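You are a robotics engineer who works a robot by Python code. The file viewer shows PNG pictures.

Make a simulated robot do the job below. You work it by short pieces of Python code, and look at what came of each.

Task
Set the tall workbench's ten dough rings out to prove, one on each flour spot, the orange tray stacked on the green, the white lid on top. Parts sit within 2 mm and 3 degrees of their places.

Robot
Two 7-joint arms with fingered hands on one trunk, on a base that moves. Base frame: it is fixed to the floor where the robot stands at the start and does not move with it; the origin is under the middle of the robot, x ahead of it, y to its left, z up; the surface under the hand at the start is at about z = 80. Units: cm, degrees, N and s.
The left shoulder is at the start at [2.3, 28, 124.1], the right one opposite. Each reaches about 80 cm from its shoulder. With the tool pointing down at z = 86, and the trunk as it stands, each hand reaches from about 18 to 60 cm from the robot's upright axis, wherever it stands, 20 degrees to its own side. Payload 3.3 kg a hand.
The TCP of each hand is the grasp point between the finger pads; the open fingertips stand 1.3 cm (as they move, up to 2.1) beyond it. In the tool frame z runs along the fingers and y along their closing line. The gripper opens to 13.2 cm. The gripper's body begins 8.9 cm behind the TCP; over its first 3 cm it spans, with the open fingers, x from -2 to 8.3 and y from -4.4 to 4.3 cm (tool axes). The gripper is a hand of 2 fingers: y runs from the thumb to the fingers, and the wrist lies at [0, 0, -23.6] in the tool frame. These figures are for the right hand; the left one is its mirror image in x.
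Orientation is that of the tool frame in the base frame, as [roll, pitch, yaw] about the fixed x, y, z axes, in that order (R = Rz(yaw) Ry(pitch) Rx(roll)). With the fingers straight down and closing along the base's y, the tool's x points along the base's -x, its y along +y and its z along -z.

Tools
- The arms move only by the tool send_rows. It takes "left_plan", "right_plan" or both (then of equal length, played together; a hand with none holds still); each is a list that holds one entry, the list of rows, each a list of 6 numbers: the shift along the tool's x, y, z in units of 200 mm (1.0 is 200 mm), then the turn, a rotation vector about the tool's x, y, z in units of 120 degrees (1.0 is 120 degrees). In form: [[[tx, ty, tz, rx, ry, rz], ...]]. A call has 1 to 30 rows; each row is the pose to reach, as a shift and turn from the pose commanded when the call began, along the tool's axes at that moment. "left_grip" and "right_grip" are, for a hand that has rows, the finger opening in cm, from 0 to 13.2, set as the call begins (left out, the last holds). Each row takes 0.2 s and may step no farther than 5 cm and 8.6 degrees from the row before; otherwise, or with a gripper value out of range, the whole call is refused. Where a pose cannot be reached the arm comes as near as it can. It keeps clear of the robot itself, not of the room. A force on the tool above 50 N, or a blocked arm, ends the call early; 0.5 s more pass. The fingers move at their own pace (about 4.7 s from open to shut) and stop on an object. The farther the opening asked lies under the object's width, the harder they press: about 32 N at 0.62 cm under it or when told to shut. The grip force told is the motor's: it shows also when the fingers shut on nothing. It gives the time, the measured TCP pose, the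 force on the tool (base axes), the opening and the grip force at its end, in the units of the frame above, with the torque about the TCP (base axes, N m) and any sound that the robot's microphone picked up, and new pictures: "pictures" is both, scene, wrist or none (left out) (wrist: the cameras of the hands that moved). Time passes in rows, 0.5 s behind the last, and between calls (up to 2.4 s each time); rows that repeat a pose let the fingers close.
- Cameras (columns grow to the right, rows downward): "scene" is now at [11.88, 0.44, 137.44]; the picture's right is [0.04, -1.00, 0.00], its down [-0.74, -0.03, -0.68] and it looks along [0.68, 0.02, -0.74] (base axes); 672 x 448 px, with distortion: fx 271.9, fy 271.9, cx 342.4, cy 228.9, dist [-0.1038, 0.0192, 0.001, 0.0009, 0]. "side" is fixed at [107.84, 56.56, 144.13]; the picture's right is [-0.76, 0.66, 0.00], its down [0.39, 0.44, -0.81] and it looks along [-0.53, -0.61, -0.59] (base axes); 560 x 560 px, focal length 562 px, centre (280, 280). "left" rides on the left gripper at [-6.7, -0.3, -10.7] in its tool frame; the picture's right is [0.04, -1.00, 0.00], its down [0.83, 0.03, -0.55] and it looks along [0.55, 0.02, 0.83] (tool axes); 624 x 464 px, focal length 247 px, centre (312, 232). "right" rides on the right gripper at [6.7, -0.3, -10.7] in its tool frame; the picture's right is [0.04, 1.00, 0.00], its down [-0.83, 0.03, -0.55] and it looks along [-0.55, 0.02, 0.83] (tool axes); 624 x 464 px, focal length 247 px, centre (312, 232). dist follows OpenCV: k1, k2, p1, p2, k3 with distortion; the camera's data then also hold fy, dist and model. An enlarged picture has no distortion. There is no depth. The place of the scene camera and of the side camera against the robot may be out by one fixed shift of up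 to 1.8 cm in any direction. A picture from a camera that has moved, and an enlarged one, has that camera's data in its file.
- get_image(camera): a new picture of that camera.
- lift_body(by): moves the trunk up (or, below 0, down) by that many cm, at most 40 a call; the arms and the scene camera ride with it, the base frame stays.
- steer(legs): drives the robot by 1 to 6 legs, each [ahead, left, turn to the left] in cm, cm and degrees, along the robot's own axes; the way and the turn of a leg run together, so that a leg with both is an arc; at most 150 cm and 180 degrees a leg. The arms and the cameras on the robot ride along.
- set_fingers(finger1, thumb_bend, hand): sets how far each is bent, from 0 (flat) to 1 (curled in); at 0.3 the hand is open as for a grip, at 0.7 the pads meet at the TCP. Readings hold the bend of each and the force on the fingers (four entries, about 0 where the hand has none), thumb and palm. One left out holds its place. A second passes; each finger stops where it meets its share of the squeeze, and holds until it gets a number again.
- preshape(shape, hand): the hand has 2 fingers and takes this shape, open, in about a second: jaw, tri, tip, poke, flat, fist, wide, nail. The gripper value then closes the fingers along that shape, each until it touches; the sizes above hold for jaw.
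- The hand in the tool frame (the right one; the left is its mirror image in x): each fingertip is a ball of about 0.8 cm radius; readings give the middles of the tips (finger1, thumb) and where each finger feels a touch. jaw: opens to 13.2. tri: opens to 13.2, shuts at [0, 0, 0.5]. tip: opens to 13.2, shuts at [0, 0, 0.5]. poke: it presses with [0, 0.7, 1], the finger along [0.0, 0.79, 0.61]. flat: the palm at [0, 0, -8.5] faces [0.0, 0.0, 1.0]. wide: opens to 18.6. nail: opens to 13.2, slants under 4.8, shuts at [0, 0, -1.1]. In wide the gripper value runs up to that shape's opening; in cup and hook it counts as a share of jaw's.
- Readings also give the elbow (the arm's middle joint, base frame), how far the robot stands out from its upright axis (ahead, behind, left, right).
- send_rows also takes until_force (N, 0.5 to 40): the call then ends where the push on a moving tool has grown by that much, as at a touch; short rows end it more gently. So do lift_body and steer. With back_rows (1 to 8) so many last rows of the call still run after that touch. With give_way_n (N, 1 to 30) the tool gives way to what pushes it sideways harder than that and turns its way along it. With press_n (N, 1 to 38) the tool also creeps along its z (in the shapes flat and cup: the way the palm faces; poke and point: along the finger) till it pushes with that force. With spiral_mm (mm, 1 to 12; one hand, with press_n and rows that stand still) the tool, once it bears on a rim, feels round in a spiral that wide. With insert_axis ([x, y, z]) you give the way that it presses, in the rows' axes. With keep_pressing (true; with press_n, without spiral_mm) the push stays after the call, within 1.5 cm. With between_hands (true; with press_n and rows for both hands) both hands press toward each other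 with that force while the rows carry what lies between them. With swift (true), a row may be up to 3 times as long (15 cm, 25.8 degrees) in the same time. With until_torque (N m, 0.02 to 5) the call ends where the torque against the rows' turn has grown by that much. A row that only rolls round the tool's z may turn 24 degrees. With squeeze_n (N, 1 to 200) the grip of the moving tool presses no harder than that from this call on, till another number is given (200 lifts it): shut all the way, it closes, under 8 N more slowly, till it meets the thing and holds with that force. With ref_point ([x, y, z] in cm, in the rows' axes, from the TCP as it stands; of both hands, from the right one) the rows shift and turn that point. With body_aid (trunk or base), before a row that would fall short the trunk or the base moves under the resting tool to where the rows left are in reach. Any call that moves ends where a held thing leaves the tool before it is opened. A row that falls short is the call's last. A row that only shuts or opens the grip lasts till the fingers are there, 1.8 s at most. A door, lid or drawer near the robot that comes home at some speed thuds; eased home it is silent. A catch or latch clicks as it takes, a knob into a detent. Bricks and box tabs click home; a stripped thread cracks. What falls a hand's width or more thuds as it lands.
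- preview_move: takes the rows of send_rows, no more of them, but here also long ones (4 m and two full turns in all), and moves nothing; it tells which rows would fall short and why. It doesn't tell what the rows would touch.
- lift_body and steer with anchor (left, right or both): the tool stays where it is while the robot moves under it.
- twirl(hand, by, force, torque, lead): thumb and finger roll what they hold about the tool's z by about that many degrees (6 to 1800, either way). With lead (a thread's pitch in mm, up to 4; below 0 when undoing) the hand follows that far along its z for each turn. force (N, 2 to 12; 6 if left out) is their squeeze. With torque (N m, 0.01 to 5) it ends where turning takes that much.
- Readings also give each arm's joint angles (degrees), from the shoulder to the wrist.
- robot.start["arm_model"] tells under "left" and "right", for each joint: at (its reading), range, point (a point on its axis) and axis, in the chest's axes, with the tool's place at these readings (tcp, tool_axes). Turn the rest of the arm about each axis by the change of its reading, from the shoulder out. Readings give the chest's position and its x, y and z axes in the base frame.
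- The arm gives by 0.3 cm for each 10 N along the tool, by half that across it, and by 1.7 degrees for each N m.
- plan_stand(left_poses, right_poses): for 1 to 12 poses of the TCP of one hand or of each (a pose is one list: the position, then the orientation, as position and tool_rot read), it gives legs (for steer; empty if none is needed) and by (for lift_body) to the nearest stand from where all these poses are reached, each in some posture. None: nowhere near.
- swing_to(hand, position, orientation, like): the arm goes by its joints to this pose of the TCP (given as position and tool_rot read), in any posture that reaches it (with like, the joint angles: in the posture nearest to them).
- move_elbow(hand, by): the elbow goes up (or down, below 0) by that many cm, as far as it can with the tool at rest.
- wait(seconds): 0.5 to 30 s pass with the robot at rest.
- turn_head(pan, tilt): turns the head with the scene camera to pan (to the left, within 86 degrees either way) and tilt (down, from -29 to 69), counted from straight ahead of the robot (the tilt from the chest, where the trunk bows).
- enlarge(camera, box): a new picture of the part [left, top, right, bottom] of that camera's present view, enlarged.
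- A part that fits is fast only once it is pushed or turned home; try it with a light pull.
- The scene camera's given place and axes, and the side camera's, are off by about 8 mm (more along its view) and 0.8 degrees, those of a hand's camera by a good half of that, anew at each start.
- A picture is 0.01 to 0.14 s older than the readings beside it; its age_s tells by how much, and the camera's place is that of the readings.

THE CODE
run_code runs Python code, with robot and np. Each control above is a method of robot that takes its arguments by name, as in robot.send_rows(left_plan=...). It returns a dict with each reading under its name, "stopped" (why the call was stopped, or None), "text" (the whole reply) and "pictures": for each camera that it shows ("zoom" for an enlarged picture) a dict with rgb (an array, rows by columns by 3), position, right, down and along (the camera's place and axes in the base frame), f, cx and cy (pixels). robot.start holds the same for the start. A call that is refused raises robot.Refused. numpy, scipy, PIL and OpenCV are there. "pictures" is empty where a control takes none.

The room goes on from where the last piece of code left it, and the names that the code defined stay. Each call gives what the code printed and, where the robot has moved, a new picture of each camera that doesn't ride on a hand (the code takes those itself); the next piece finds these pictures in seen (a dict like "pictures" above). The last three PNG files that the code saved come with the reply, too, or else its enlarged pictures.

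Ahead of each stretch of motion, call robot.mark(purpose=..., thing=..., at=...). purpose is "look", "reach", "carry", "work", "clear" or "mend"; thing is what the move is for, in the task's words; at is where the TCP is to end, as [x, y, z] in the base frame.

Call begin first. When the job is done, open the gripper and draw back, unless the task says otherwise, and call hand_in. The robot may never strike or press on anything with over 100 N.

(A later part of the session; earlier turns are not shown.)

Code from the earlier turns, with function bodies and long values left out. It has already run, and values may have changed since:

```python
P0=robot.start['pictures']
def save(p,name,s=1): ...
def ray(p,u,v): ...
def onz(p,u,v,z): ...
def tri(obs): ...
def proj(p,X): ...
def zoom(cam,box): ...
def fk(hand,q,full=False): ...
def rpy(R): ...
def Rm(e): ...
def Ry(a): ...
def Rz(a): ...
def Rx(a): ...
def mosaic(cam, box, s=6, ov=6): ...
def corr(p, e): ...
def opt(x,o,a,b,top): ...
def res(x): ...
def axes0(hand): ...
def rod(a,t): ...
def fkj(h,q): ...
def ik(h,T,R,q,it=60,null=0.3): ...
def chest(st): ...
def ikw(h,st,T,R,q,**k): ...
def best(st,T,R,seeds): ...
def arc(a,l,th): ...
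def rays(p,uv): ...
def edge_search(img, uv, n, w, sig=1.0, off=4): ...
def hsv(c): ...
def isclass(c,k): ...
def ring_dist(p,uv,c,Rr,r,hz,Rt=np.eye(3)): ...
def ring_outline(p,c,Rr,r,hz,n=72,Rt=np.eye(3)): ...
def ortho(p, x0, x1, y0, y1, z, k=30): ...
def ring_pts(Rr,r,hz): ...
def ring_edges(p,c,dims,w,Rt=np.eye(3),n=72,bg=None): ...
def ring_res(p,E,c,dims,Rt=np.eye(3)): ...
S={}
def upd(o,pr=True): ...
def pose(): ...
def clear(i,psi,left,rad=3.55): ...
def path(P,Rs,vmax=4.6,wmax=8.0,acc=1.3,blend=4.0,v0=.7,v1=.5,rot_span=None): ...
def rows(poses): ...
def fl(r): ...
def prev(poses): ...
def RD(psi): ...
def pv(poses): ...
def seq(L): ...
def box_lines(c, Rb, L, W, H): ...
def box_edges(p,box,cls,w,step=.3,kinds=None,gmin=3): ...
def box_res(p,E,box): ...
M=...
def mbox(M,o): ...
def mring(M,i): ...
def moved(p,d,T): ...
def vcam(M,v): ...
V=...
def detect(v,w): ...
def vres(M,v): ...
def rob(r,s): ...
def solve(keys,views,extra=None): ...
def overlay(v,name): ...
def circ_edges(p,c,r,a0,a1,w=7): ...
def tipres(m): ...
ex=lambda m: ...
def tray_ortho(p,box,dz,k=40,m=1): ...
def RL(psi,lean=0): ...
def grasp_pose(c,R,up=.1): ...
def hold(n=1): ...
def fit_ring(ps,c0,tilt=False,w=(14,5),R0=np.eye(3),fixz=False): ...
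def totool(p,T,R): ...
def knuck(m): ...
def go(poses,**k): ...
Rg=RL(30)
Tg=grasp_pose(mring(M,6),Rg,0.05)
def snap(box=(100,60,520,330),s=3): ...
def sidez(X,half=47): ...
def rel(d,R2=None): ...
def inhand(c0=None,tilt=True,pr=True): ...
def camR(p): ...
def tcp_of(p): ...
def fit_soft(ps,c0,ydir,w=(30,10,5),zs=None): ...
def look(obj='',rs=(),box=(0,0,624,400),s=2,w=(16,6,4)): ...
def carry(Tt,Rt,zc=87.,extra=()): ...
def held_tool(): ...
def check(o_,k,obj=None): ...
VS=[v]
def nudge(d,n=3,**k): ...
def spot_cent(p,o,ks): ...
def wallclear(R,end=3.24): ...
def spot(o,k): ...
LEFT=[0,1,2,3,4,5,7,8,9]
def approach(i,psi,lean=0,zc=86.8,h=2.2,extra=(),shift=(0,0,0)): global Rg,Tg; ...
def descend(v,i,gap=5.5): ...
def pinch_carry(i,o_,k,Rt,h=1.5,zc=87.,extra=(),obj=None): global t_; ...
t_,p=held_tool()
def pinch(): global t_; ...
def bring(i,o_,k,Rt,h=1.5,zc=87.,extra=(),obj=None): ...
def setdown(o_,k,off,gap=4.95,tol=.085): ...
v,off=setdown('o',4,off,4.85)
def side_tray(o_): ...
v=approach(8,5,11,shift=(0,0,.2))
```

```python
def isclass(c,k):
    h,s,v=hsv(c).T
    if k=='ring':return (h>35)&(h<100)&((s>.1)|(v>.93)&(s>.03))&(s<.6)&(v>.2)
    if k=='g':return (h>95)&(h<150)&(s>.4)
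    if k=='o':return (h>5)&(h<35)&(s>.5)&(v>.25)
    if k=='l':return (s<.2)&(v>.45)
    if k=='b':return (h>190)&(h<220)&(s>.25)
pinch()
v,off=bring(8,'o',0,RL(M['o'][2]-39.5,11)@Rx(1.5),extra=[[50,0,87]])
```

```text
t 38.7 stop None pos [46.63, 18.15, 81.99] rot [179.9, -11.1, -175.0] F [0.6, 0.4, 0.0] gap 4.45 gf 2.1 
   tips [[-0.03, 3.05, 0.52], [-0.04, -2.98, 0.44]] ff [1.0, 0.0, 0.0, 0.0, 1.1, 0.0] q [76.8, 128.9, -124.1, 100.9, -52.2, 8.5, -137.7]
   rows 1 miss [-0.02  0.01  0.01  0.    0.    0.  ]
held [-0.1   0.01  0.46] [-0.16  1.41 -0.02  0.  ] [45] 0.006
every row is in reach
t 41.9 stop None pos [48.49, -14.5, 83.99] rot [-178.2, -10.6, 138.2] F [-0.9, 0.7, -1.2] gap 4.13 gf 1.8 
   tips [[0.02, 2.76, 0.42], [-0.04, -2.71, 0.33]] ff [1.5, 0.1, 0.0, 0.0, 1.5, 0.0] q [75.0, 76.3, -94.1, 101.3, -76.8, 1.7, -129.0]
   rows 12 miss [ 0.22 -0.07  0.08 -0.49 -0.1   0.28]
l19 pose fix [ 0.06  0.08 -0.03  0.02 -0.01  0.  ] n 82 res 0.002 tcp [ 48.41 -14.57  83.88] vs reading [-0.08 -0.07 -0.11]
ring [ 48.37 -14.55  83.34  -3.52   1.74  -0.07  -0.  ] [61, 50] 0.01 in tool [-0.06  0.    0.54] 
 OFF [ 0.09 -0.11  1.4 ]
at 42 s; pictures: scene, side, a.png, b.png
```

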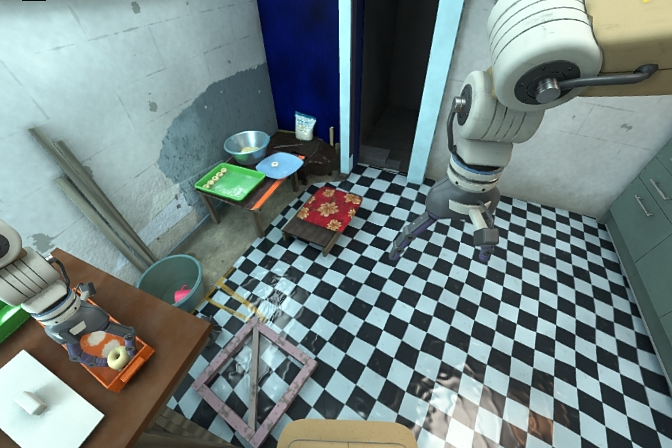

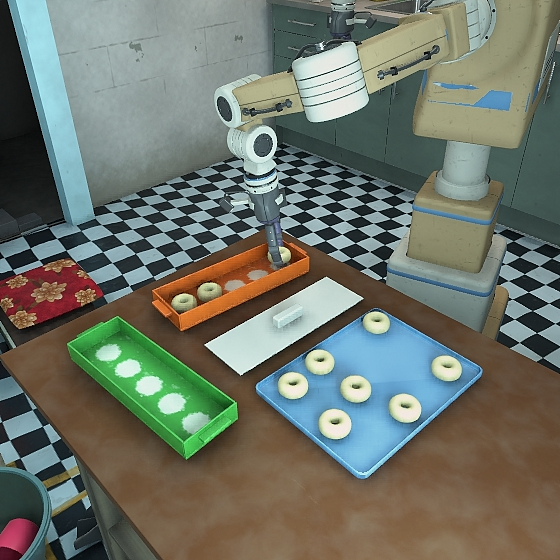

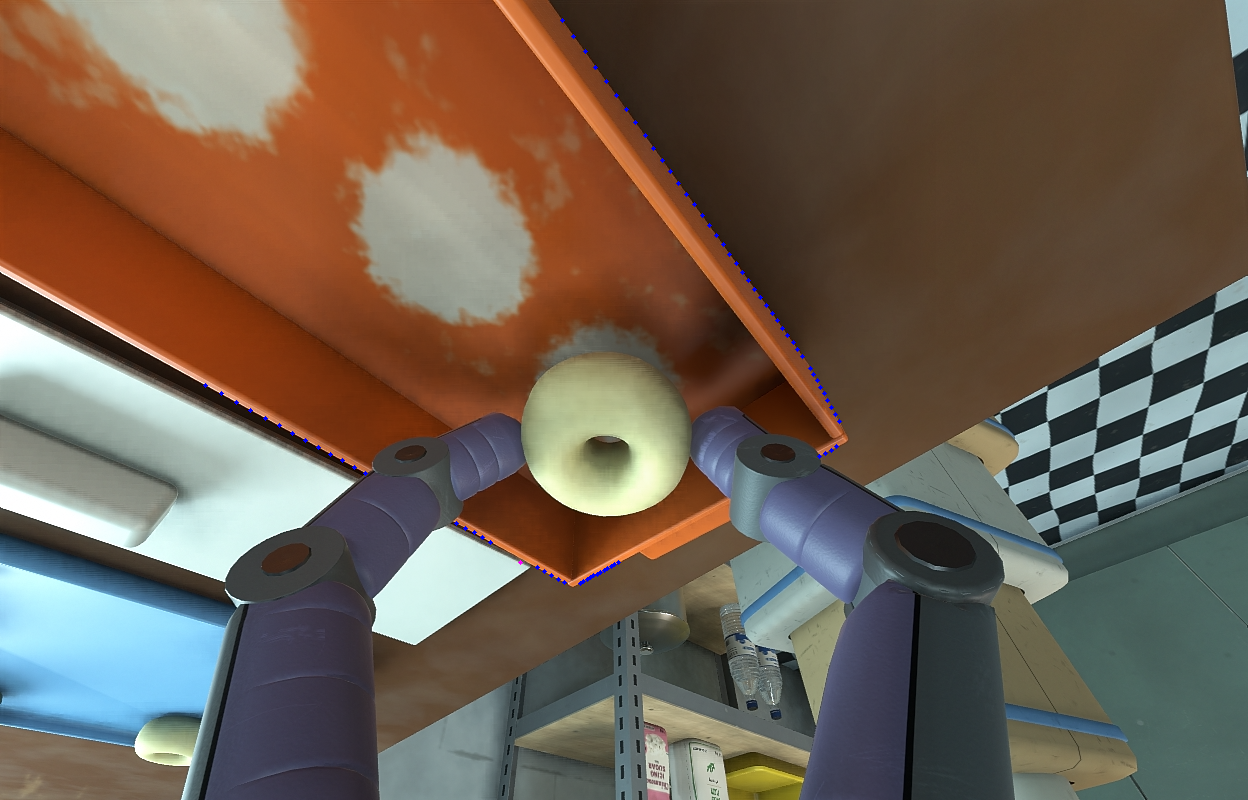

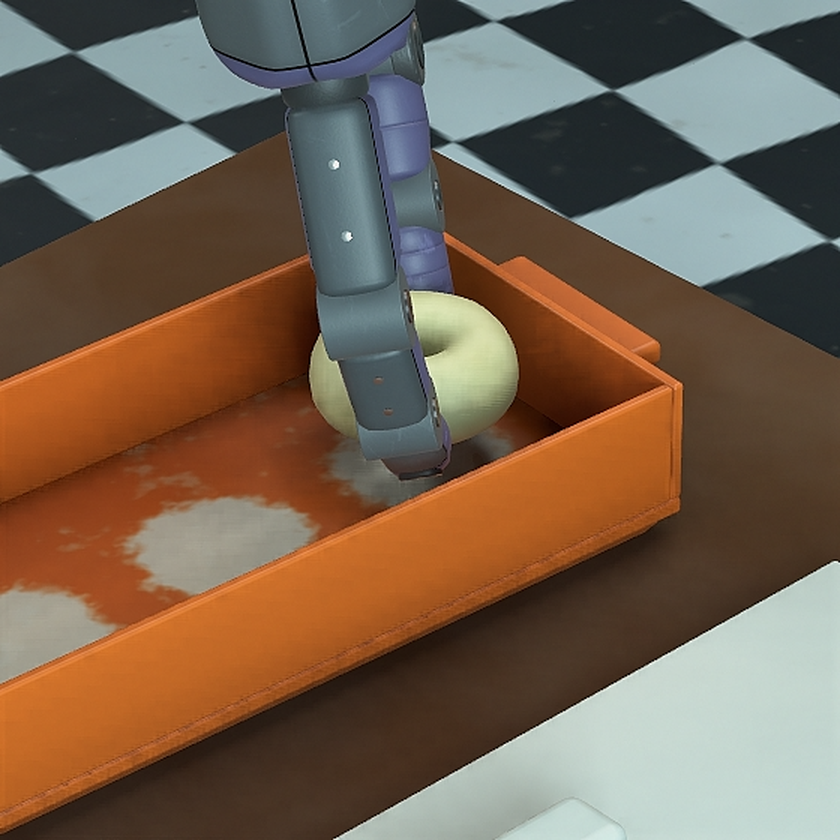

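```python
print(spot_cent(vcam(M,v),'o',[1]))
v,off=setdown('o',0,off-[0,0,.08],4.85);print(S.get('left_touch'))
```

```text
[[-0.03 -0.03  1.93]]
t 43.0 stop None pos [48.34, -14.3, 82.66] rot [-178.3, -10.6, 138.2] F [-0.4, 1.1, -0.6] gap 4.13 gf 2.3 
   tips [[0.02, 2.76, 0.42], [-0.04, -2.71, 0.33]] ff [1.4, 0.0, 0.0, 0.1, 1.4, 0.1] q [72.8, 75.7, -94.9, 100.6, -74.2, 0.8, -129.5]
   rows 4 miss [-0.06  0.09  0.01  0.07 -0.07 -0.02]
l20 pose fix [ 0.05  0.16 -0.1   0.    0.   -0.03] n 78 res 0.006 tcp [ 48.21 -14.38  82.55] vs reading [-0.13 -0.08 -0.11]
ring [ 48.15 -14.33  81.99  -4.96   2.12  -0.07  -0.  ] [62, 38] 0.008 in tool [-0.03  0.01  0.57] 
 OFF [-0.13  0.11  0.04]
t 43.5 stop None pos [48.28, -14.42, 82.51] rot [-178.2, -10.6, 138.2] F [0.6, 0.3, 0.5] gap 4.13 gf 2.7 
   tips [[0.02, 2.76, 0.42], [-0.04, -2.71, 0.33]] ff [1.4, 0.0, 0.1, 0.1, 1.5, 0.0] q [72.9, 75.4, -94.8, 100.1, -74.3, 0.9, -129.6]
   rows 1 miss [-0.19 -0.01 -0.11 -0.07  0.07  0.02]
l21 pose fix [ 0.03  0.04  0.   -0.    0.   -0.01] n 78 res 0.002 tcp [ 48.25 -14.57  82.55] vs reading [-0.03 -0.15  0.04]
ring [ 48.19 -14.53  81.97  -4.57   2.75  -0.07  -0.  ] [60, 40] 0.009 in tool [-0.03  0.01  0.59] 
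 OFF [-0.09 -0.09  0.02]
t 44.2 stop None pos [48.5, -14.41, 82.6] rot [-178.3, -10.6, 138.2] F [-0.3, -0.7, 0.3] gap 4.13 gf 2.2 
   tips [[0.02, 2.76, 0.42], [-0.04, -2.71, 0.33]] ff [1.7, 0.1, 0.0, 0.1, 1.6, 0.1] q [72.8, 75.6, -94.9, 99.9, -74.2, 0.9, -130.0]
   rows 1 miss [ 0.13 -0.08  0.09  0.07 -0.07 -0.02]
l22 pose fix [ 0.04 -0.01 -0.08 -0.01  0.01 -0.04] n 78 res 0.004 tcp [ 48.41 -14.4   82.52] vs reading [-0.09  0.01 -0.08]
ring [ 48.36 -14.39  81.97  -4.14   2.47  -0.07  -0.  ] [59, 39] 0.008 in tool [-0.05 -0.    0.56] 
 OFF [0.08 0.05 0.02]
t 45.1 stop None pos [48.49, -14.42, 82.63] rot [-178.3, -10.6, 138.2] F [0.0, -1.0, -0.4] gap 4.67 gf 0.0 
   tips [[0.0, 3.09, 0.49], [0.06, -3.13, 0.38]] ff [0.2, 0.1, 0.1, 0.1, 0.1, 0.1] q [72.9, 75.6, -94.8, 100.0, -74.2, 0.9, -129.9]
   rows 1 miss [-0.01 -0.01  0.03  0.    0.    0.  ]
l23 pose fix [ 0.04 -0.   -0.07 -0.01  0.02 -0.04] n 78 res 0.003 tcp [ 48.4  -14.41  82.55] vs reading [-0.09  0.01 -0.08]
ring [ 48.33 -14.4   81.94  -0.08   1.96  -0.02  -0.  ] [62, 39] 0.009 in tool [-0.05 -0.02  0.61] 
 OFF [0.05 0.04 0.  ]
[[-0.2, 2.21, 0.57], [0.1, -2.1, 0.43]]
at 45 s; pictures: scene, side, a.png, b.png
```

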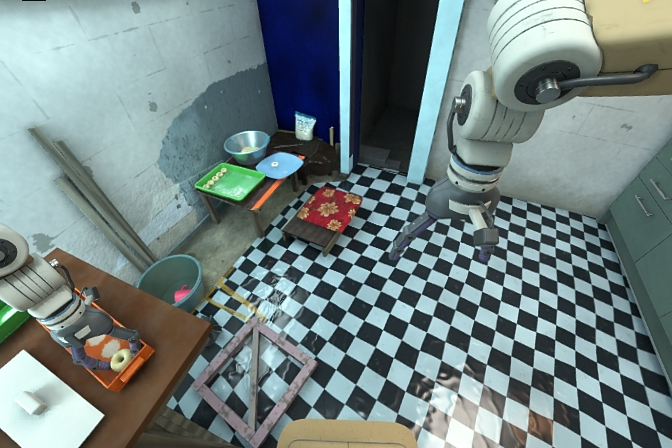

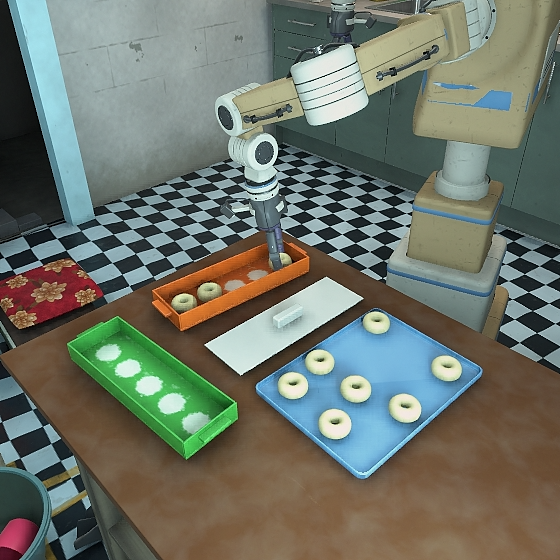

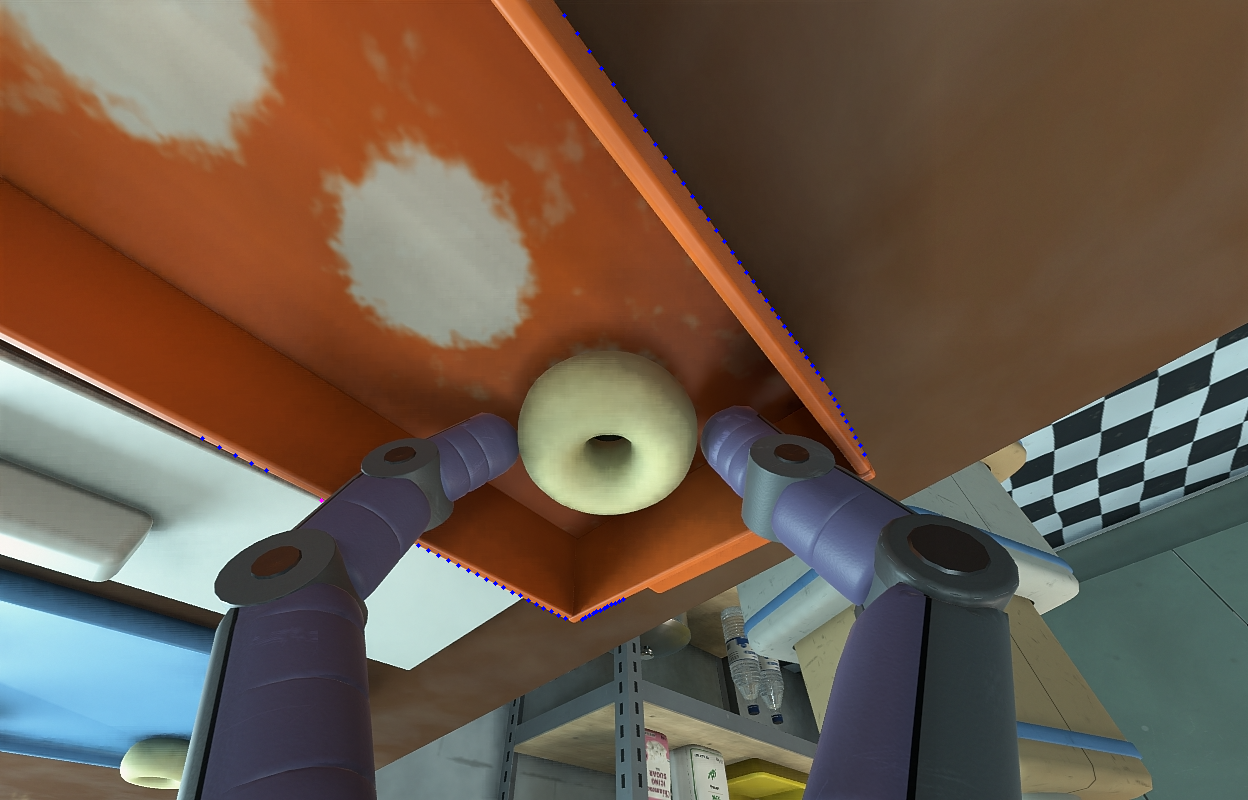

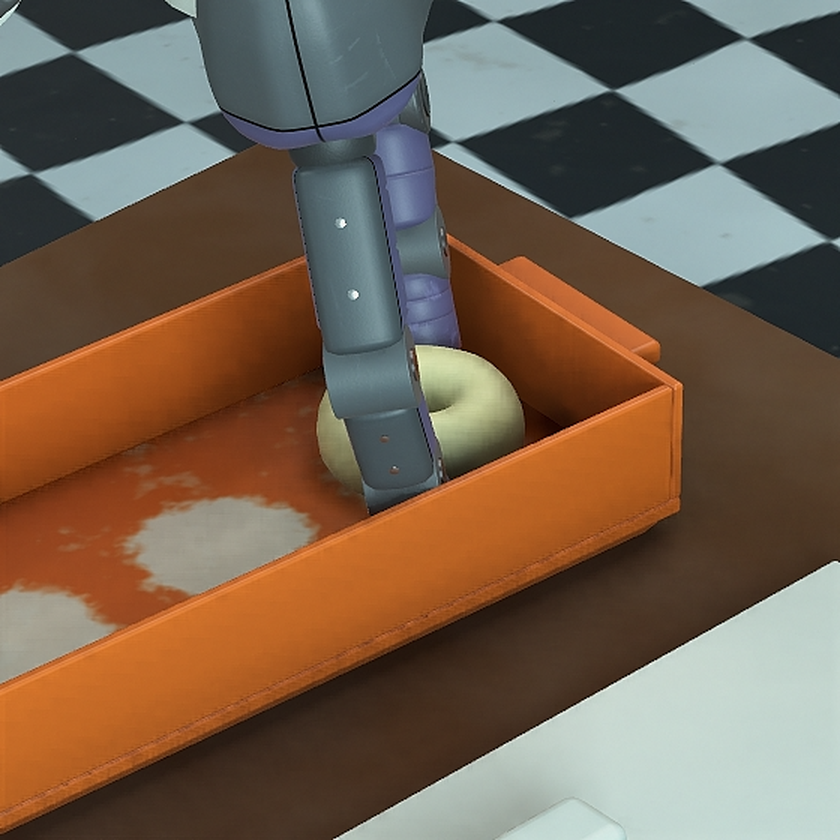

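```python
v18=[u for u in VS if u['id']=='l18'][0];p18=vcam(M,v18)
for z in (81.0,81.2):print(z,onz(p18,860,451,z),onz(p18,1010,311,z),onz(p18,200,344,z),onz(p18,330,441,z),onz(p18,922,445,z))
v14=[u for u in VS if u['id']=='l14'][0];p14=vcam(M,v14)
for z in (81.0,81.2):print(z,onz(p14,600,573,z),onz(p14,400,626,z))
pS=vcam(M,V[0]);pC=vcam(M,V[1])
for z in (81.0,81.2):print(z,onz(pC,500,774,z),onz(pS,1350,372,z),onz(pS,1180,369,z))
def upd(o,pr=True):
    S.clear();S.update({k:v for k,v in o.items() if k!='pictures'})
    if pr: print('t',o['clock'],'stop',o['stopped'],'pos',o['left_position'],'rot',o['left_tool_rot'],'F',o['left_ft_force'],'gap',o['left_finger_gap'],'ff',o['left_finger forces'][0:5:4],'touch',o.get('left_touch'),'q',o['left_joint angles'],[l for l in o['text'].split('\n') if 'sound' in l or 'hear' in l or 'short' in l])
    return o
def approach(i,psi,lean=0,zc=86.8,h=2.2,extra=(),shift=(0,0,.15),gap=None):
    global Rg,Tg
    Rg=RL(psi,lean);Tg=grasp_pose(mring(M,i),Rg,0.03)+shift
    p_=carry(Tg+[0,0,h],Rg,zc,extra);r=pv(p_+[(Tg,Rg)]);print(r);assert r.startswith('every')
    robot.mark(purpose='reach',thing='dough ring',at=Tg.round(1).tolist());o=go(p_,**({} if gap is None else dict(left_grip=gap)));assert o['stopped'] is None
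    v=look('',[j for j in LEFT if np.linalg.norm(mring(M,j)-mring(M,i))<18 and (mring(M,j)-Tg)@Rg[:,0]>-9]);VS.append(v);overlay(v,'a.png');return v
def setdown(o_,k,off,gap=5.05,tol=.11):
    nudge(-off+[0,0,.03],4 if off[2]>1 else 3)
    v,off=check(o_,k)
    for it in range(2):
        if np.linalg.norm(off[:2])<tol and off[2]<.17:break
        nudge(-off*[.6,.6,.7*(off[2]>.08)],1);v,off=check(o_,k)
    assert np.linalg.norm(off[:2])<tol+.02 and off[2]<.2
    robot.mark(purpose='clear',thing='dough ring',at=pose()[0].round(1).tolist())
    go(hold(1),left_grip=gap);return check(o_,k)
def placed(o_,ks):
    for k in ks:
        x,n,e=fit_ring([sidez(spot(o_,k))],spot(o_,k),fixz=True);print(o_,k,x[:2]-spot(o_,k)[:2],n,e)
v=approach(9,50,0,extra=[[50,3,86.8]],gap=5.15);placed('o',[0])
t=descend(v,9)
```

```text
81.0 [44.06  9.39 81.  ] [49.25  7.35 81.  ] [47.17 29.33 81.  ] [43.67 27.05 81.  ] [44.42  7.41 81.  ]
81.2 [44.24  9.53 81.2 ] [49.34  7.53 81.2 ] [47.3  29.15 81.2 ] [43.85 26.9  81.2 ] [44.6   7.59 81.2 ]
81.0 [51.15  7.34 81.  ] [43.96 10.27 81.  ]
81.2 [51.25  7.44 81.2 ] [44.16 10.33 81.2 ]
81.0 [44.54 10.92 81.  ] [44.46 12.34 81.  ] [49.82  7.3  81.  ]
81.2 [44.42 10.88 81.2 ] [44.67 12.48 81.2 ] [50.01  7.46 81.2 ]
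every row is in reach
t 49.0 stop None pos [48.26, 25.16, 84.55] rot [179.6, 0.1, -130.3] F [0.1, -0.1, 0.1] gap 5.11 ff [0.0, 0.0] touch None q [67.9, 139.0, -125.2, 101.4, -37.9, 8.0, -101.3] []
   rows 17 miss [ 0.05  0.04  0.33  0.33  0.24 -0.3 ]
l24 pose fix [ 0.07 -0.11  0.01 -0.03 -0.01 -0.01] n 68 res 0.01 tcp [48.19 25.05 84.51] vs reading [-0.07 -0.11 -0.04]
o 0 [0.05 0.04] [54] 0.01
t 50.2 stop None pos [48.29, 25.23, 81.95] rot [179.6, 0.1, -130.3] F [-0.1, -0.6, -0.3] gap 5.46 ff [0.0, 0.0] touch None q [72.4, 136.5, -130.6, 98.2, -35.8, 6.5, -102.1] []
   rows 4 miss [ 0.01 -0.   -0.11  0.    0.    0.  ]
ring in tool [-0.02  0.08  0.54] [58] 0.012
at 50 s; pictures: scene, side, a.png, b.png
```

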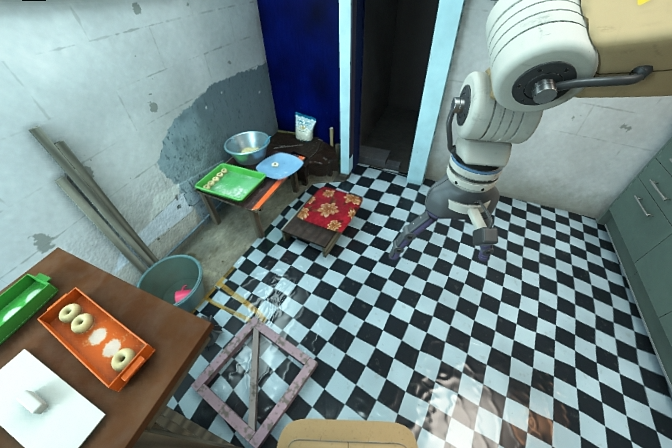

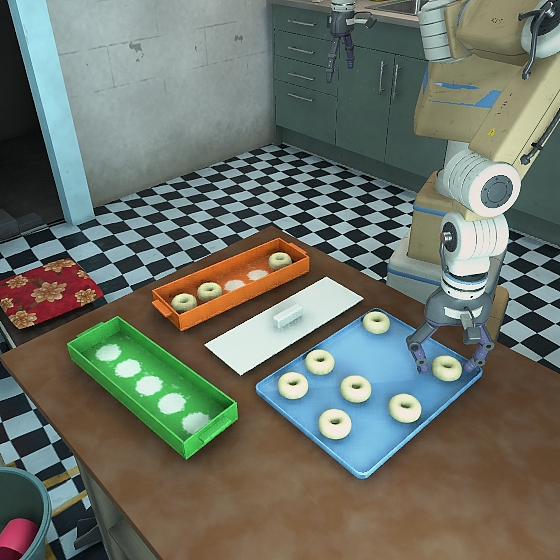

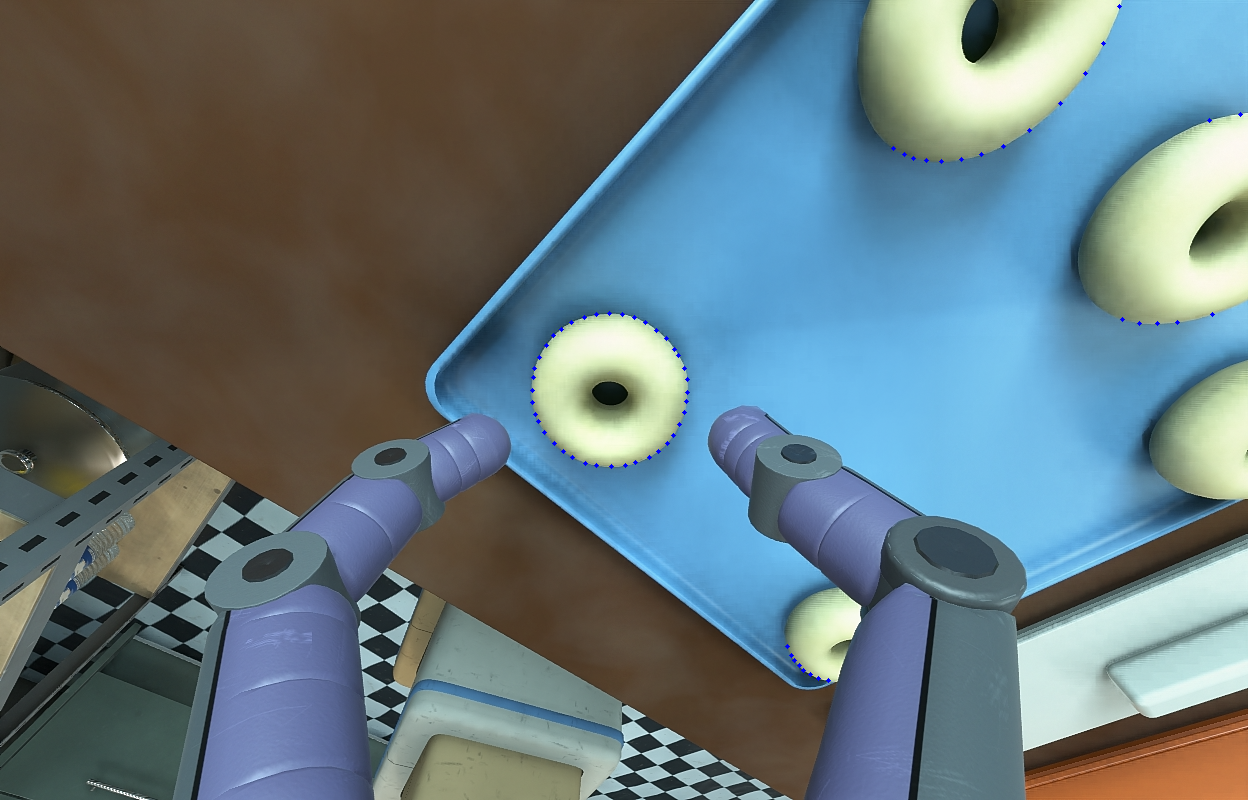

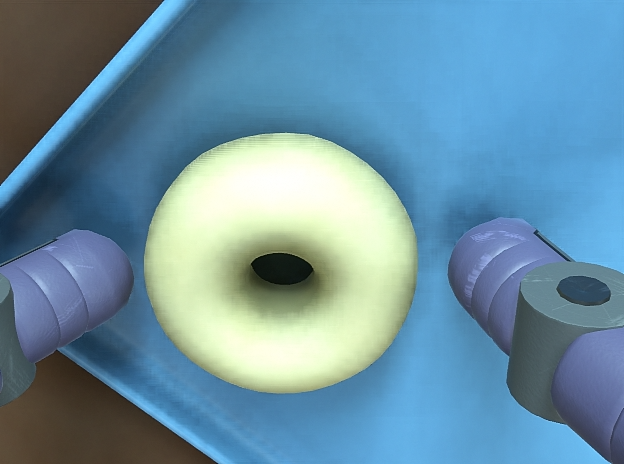

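```python
def pinch():
    global t_
    go(hold(1),left_grip=4.1,squeeze_n=2);t_,p=held_tool()
    ff=S['left_finger forces'];assert min(ff[0],ff[4])>.5 and abs(t_[0])<.45
pinch()
v,off=bring(9,'o',2,RL(M['o'][2]+45),h=1.2)
assert np.linalg.norm(off[:2])<.6
v,off=setdown('o',2,off)
```

```text
t 52.1 stop None pos [48.29, 25.24, 81.99] rot [179.6, 0.1, -130.3] F [0.4, 0.3, 0.9] gap 4.08 ff [1.1, 1.2] touch [[-0.05, 2.17, 0.51], [-0.17, -2.17, 0.51]] q [72.3, 136.6, -130.5, 98.2, -35.8, 6.5, -102.1] []
   rows 1 miss [0.   0.01 0.04 0.   0.   0.  ]
held [-0.04 -0.09  0.54] [ 0.33  0.62 -0.04  0.  ] [56] 0.007
every row is in reach
t 55.9 stop None pos [59.17, -14.83, 83.62] rot [-179.7, 0.2, -137.5] F [-0.7, -0.2, 0.2] gap 4.02 ff [0.7, 0.7] touch [[0.03, 2.11, 0.52], [-0.07, -2.19, 0.56]] q [63.5, 78.6, -79.7, 84.3, -72.6, -4.0, -64.5] []
   rows 14 miss [ 0.06  0.05 -0.07 -0.09 -0.35  0.02]
l25 pose fix [-0.02  0.11 -0.1   0.03  0.1   0.01] n 139 res 0.004 tcp [ 59.17 -14.92  83.6 ] vs reading [ 0.   -0.09 -0.02]
ring [ 59.26 -14.96  82.98   0.57   0.15  -0.05   0.  ] [52, 64] 0.01 in tool [-0.03 -0.09  0.63] 
 OFF [ 0.05 -0.04  1.03]
t 56.9 stop None pos [59.07, -14.93, 82.71] rot [-179.8, 0.2, -137.5] F [0.1, -0.4, -1.2] gap 4.02 ff [0.7, 0.8] touch [[0.04, 2.09, 0.53], [-0.02, -2.22, 0.49]] q [62.1, 78.0, -80.2, 83.6, -70.8, -4.1, -64.7] []
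   rows 4 miss [-0.05 -0.14  0.09  0.07  0.07  0.  ]
l26 pose fix [-0.   -0.03 -0.12  0.04  0.08 -0.04] n 125 res 0.006 tcp [ 59.18 -14.88  82.64] vs reading [ 0.11  0.05 -0.07]
ring [ 59.26 -14.92  82.01   2.63   2.29  -0.05   0.  ] [52, 49] 0.017 in tool [-0.03 -0.08  0.63] 
 OFF [ 0.05 -0.    0.07]
t 57.9 stop None pos [59.14, -14.89, 82.56] rot [-179.8, 0.2, -137.5] F [-0.1, -0.3, 0.4] gap 5.05 ff [0.1, 0.0] touch None q [62.0, 77.9, -80.2, 83.5, -70.6, -4.1, -64.8] []
   rows 1 miss [ 0.07  0.04 -0.15  0.    0.    0.  ]
l27 pose fix [ 0.    0.08 -0.13  0.03  0.04  0.02] n 121 res 0.003 tcp [ 59.17 -14.89  82.56] vs reading [ 0.03 -0.    0.  ]
ring [ 59.19 -14.97  81.86  -1.13   3.84  -0.01   0.  ] [54, 50] 0.021 in tool [ 0.04 -0.07  0.7 ] 
 OFF [-0.02 -0.05 -0.08]
at 58 s; pictures: scene, side, a.png, b.png
```

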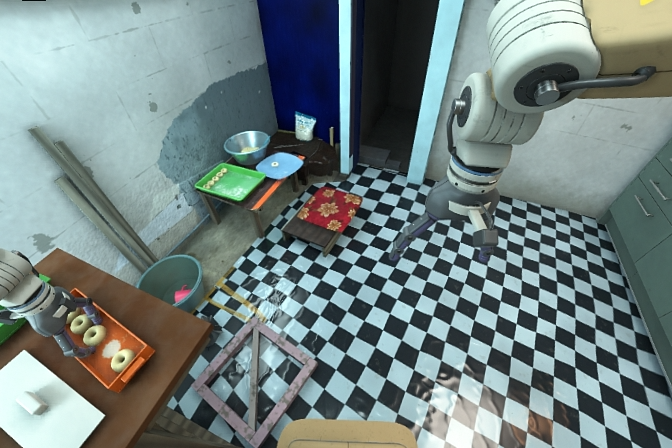

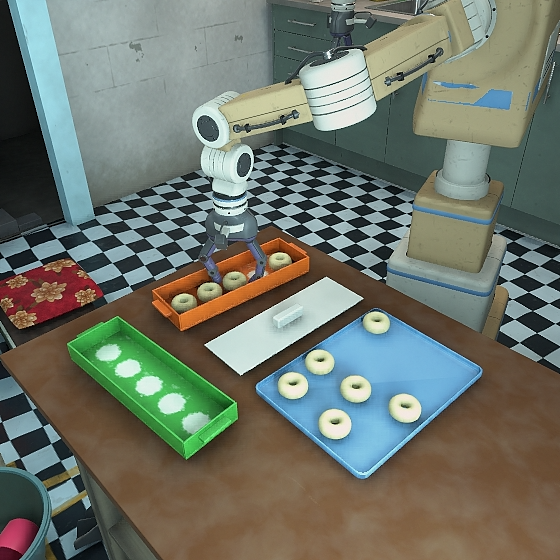

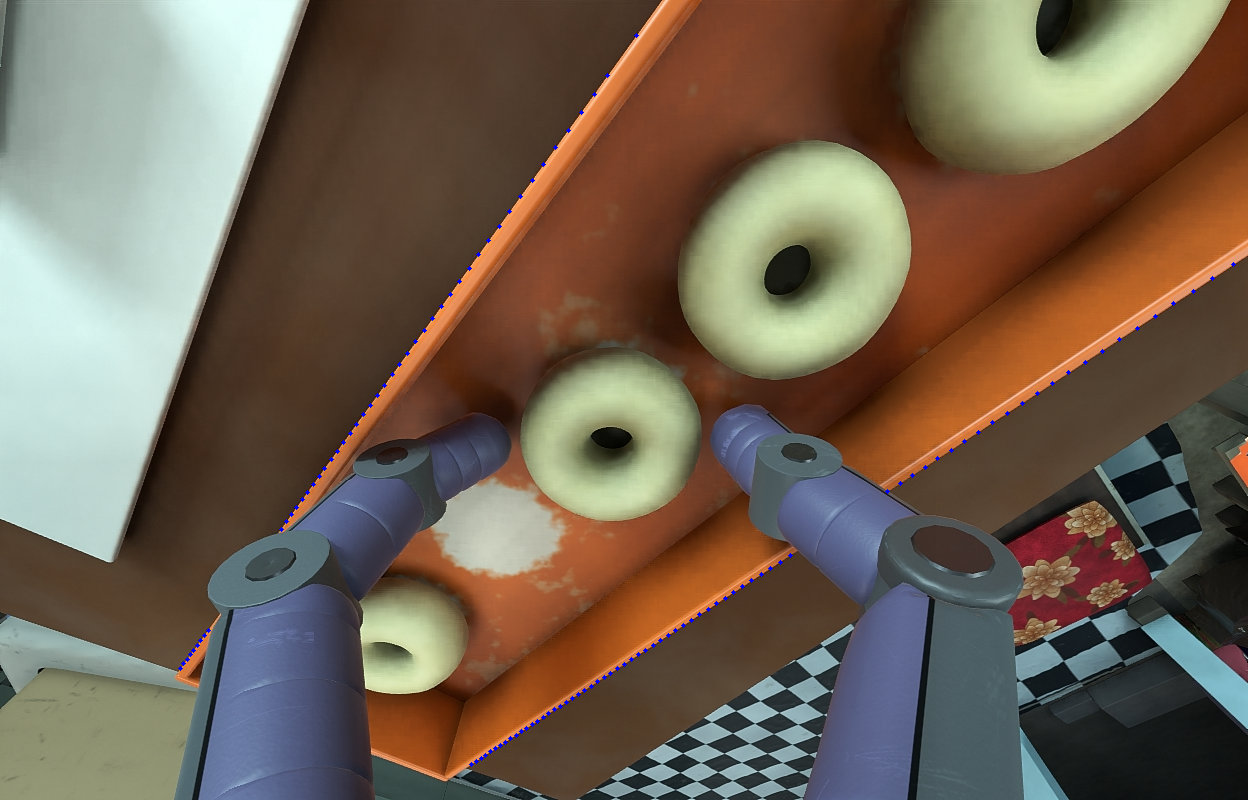

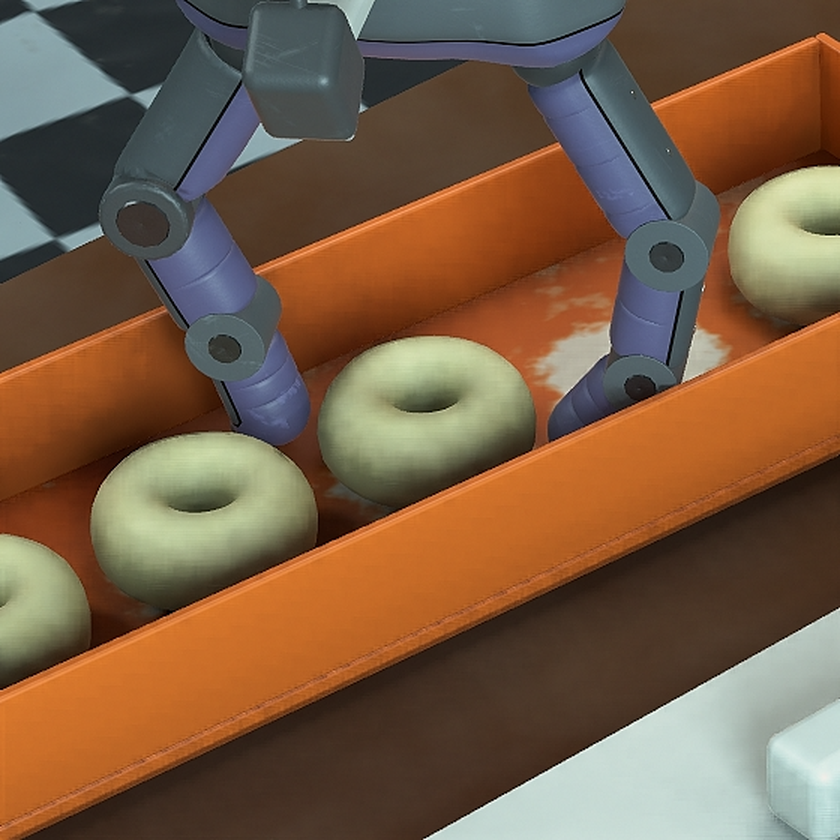

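```python
v=approach(7,55,0,shift=(0.04,0.06,.25),h=1.8);placed('o',[2])
t=descend(v,7,gap=5.05)
```

```text
every row is in reach
t 60.5 stop None pos [47.93, 10.54, 84.03] rot [179.9, -0.3, -124.9] F [0.4, 0.0, 0.4] gap 4.94 ff [0.1, 0.0] touch None q [63.8, 125.7, -114.1, 121.4, -41.9, -7.7, -67.9] []
   rows 11 miss [-0.   -0.03  0.11 -0.19  0.25  0.1 ]
l28 pose fix [ 0.13  0.06 -0.03  0.01 -0.02  0.07] n 44 res 0.015 tcp [47.84 10.43 84.01] vs reading [-0.09 -0.11 -0.02]
o 2 [-0.04 -0.04] [50] 0.011
t 61.5 stop None pos [47.89, 10.79, 82.17] rot [179.9, -0.3, -124.9] F [0.9, -0.4, -0.5] gap 4.94 ff [0.0, 0.0] touch None q [65.4, 123.0, -119.2, 118.7, -38.3, -8.8, -69.1] []
   rows 4 miss [-0.13  0.11  0.03  0.    0.    0.  ]
ring in tool [ 0.17 -0.06  0.84] [45] 0.007
at 62 s; pictures: scene, side, a.png, b.png
```

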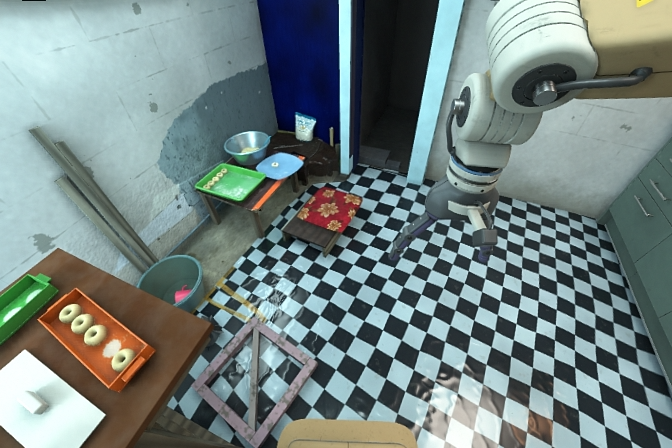

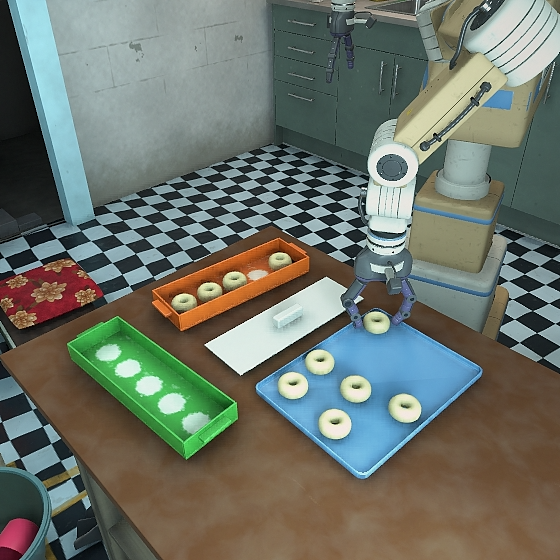

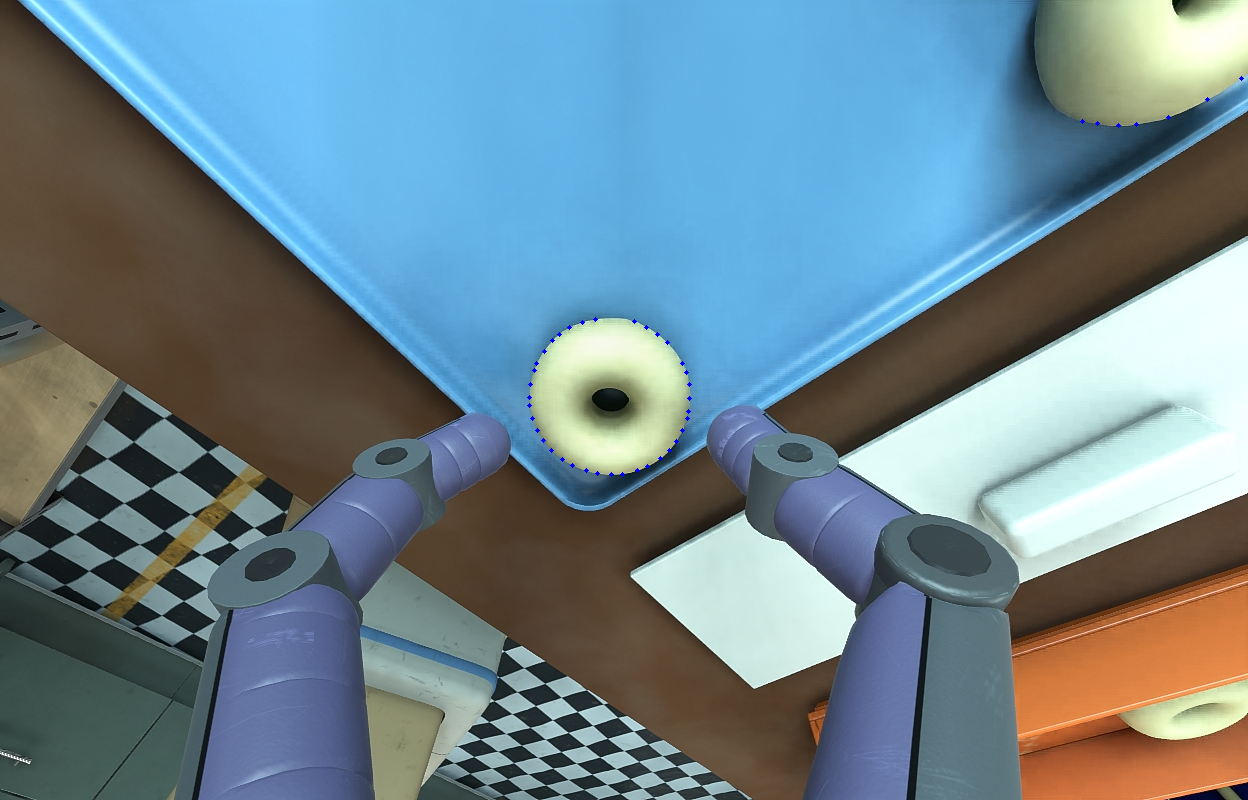

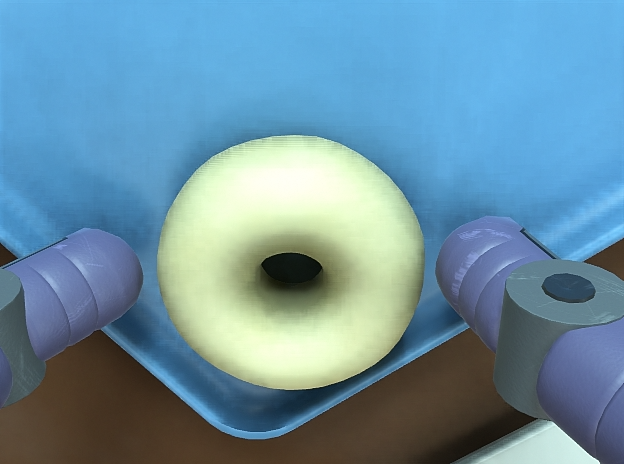

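```python
T,R=pose();go([rel(R@[.1,0,.25])])
pinch()
v,off=bring(7,'o',1,RL(M['o'][2]+45),h=1.2)
assert np.linalg.norm(off[:2])<.6
v,off=setdown('o',1,off)
```

```text
t 62.0 stop None pos [48.03, 10.82, 81.93] rot [179.9, -0.3, -124.9] F [0.7, 0.1, -0.3] gap 4.91 ff [0.4, 0.1] touch [[0.52, 3.95, 0.84], None] q [65.7, 122.7, -119.9, 118.6, -37.8, -9.1, -69.1] []
   rows 1 miss [0.2  0.11 0.01 0.   0.   0.  ]
t 63.9 stop None pos [47.95, 10.55, 81.9] rot [179.9, -0.3, -124.9] F [-1.0, 0.4, 1.3] gap 4.18 ff [1.4, 1.2] touch [[-0.04, 2.07, 0.47], [-0.1, -2.15, 0.44]] q [65.7, 122.5, -119.9, 118.6, -37.8, -9.1, -68.9] []
   rows 1 miss [-0.08 -0.27 -0.03  0.    0.    0.  ]
held [ 0.1  -0.05  0.57] [-1.84 -0.73 -0.04 -0.  ] [42] 0.004
every row is in reach
t 66.6 stop None pos [53.64, -14.4, 83.54] rot [179.9, 0.2, -137.6] F [0.0, -0.2, -0.6] gap 4.01 ff [0.6, 0.8] touch [[-0.02, 2.11, 0.62], [0.06, -2.21, 0.45]] q [60.2, 81.4, -78.7, 100.8, -72.1, -8.1, -51.6] []
   rows 11 miss [-0.15  0.18 -0.18  0.21 -0.08 -0.08]
l29 pose fix [-0.07  0.03 -0.05  0.02  0.07 -0.04] n 118 res 0.005 tcp [ 53.77 -14.48  83.57] vs reading [ 0.13 -0.08  0.03]
ring [ 53.81 -14.54  83.     1.54  -0.4   -0.05   0.  ] [63, 54] 0.008 in tool [ 0.02 -0.08  0.58] 
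 OFF [0.06 0.14 1.05]
t 67.7 stop None pos [53.71, -14.64, 82.56] rot [179.9, 0.2, -137.6] F [0.1, 0.0, 0.7] gap 4.01 ff [0.6, 0.9] touch [[0.0, 2.11, 0.55], [0.07, -2.19, 0.45]] q [58.9, 80.3, -79.3, 99.5, -70.2, -8.7, -52.1] []
   rows 4 miss [ 0.13 -0.1   0.04  0.    0.    0.  ]
l30 pose fix [-0.05  0.15 -0.15  0.04  0.11  0.04] n 108 res 0.005 tcp [ 53.72 -14.69  82.53] vs reading [ 0.01 -0.05 -0.03]
ring [ 53.75 -14.77  81.97   2.25   0.93  -0.05   0.  ] [60, 49] 0.009 in tool [ 0.05 -0.08  0.56] 
 OFF [ 0.   -0.09  0.02]
t 68.7 stop None pos [53.71, -14.64, 82.56] rot [179.9, 0.2, -137.6] F [-0.3, -0.1, 0.6] gap 4.96 ff [0.0, 0.0] touch None q [58.9, 80.3, -79.3, 99.5, -70.2, -8.7, -52.1] []
   rows 1 miss [0. 0. 0. 0. 0. 0.]
l31 pose fix [-0.05  0.15 -0.15  0.04  0.1   0.04] n 108 res 0.005 tcp [ 53.72 -14.68  82.52] vs reading [ 0.01 -0.04 -0.04]
ring [ 53.69 -14.76  81.91   0.01   2.24  -0.01   0.  ] [57, 50] 0.011 in tool [ 0.08 -0.04  0.61] 
 OFF [-0.05 -0.08 -0.03]
at 69 s; pictures: scene, side, a.png, b.png
```

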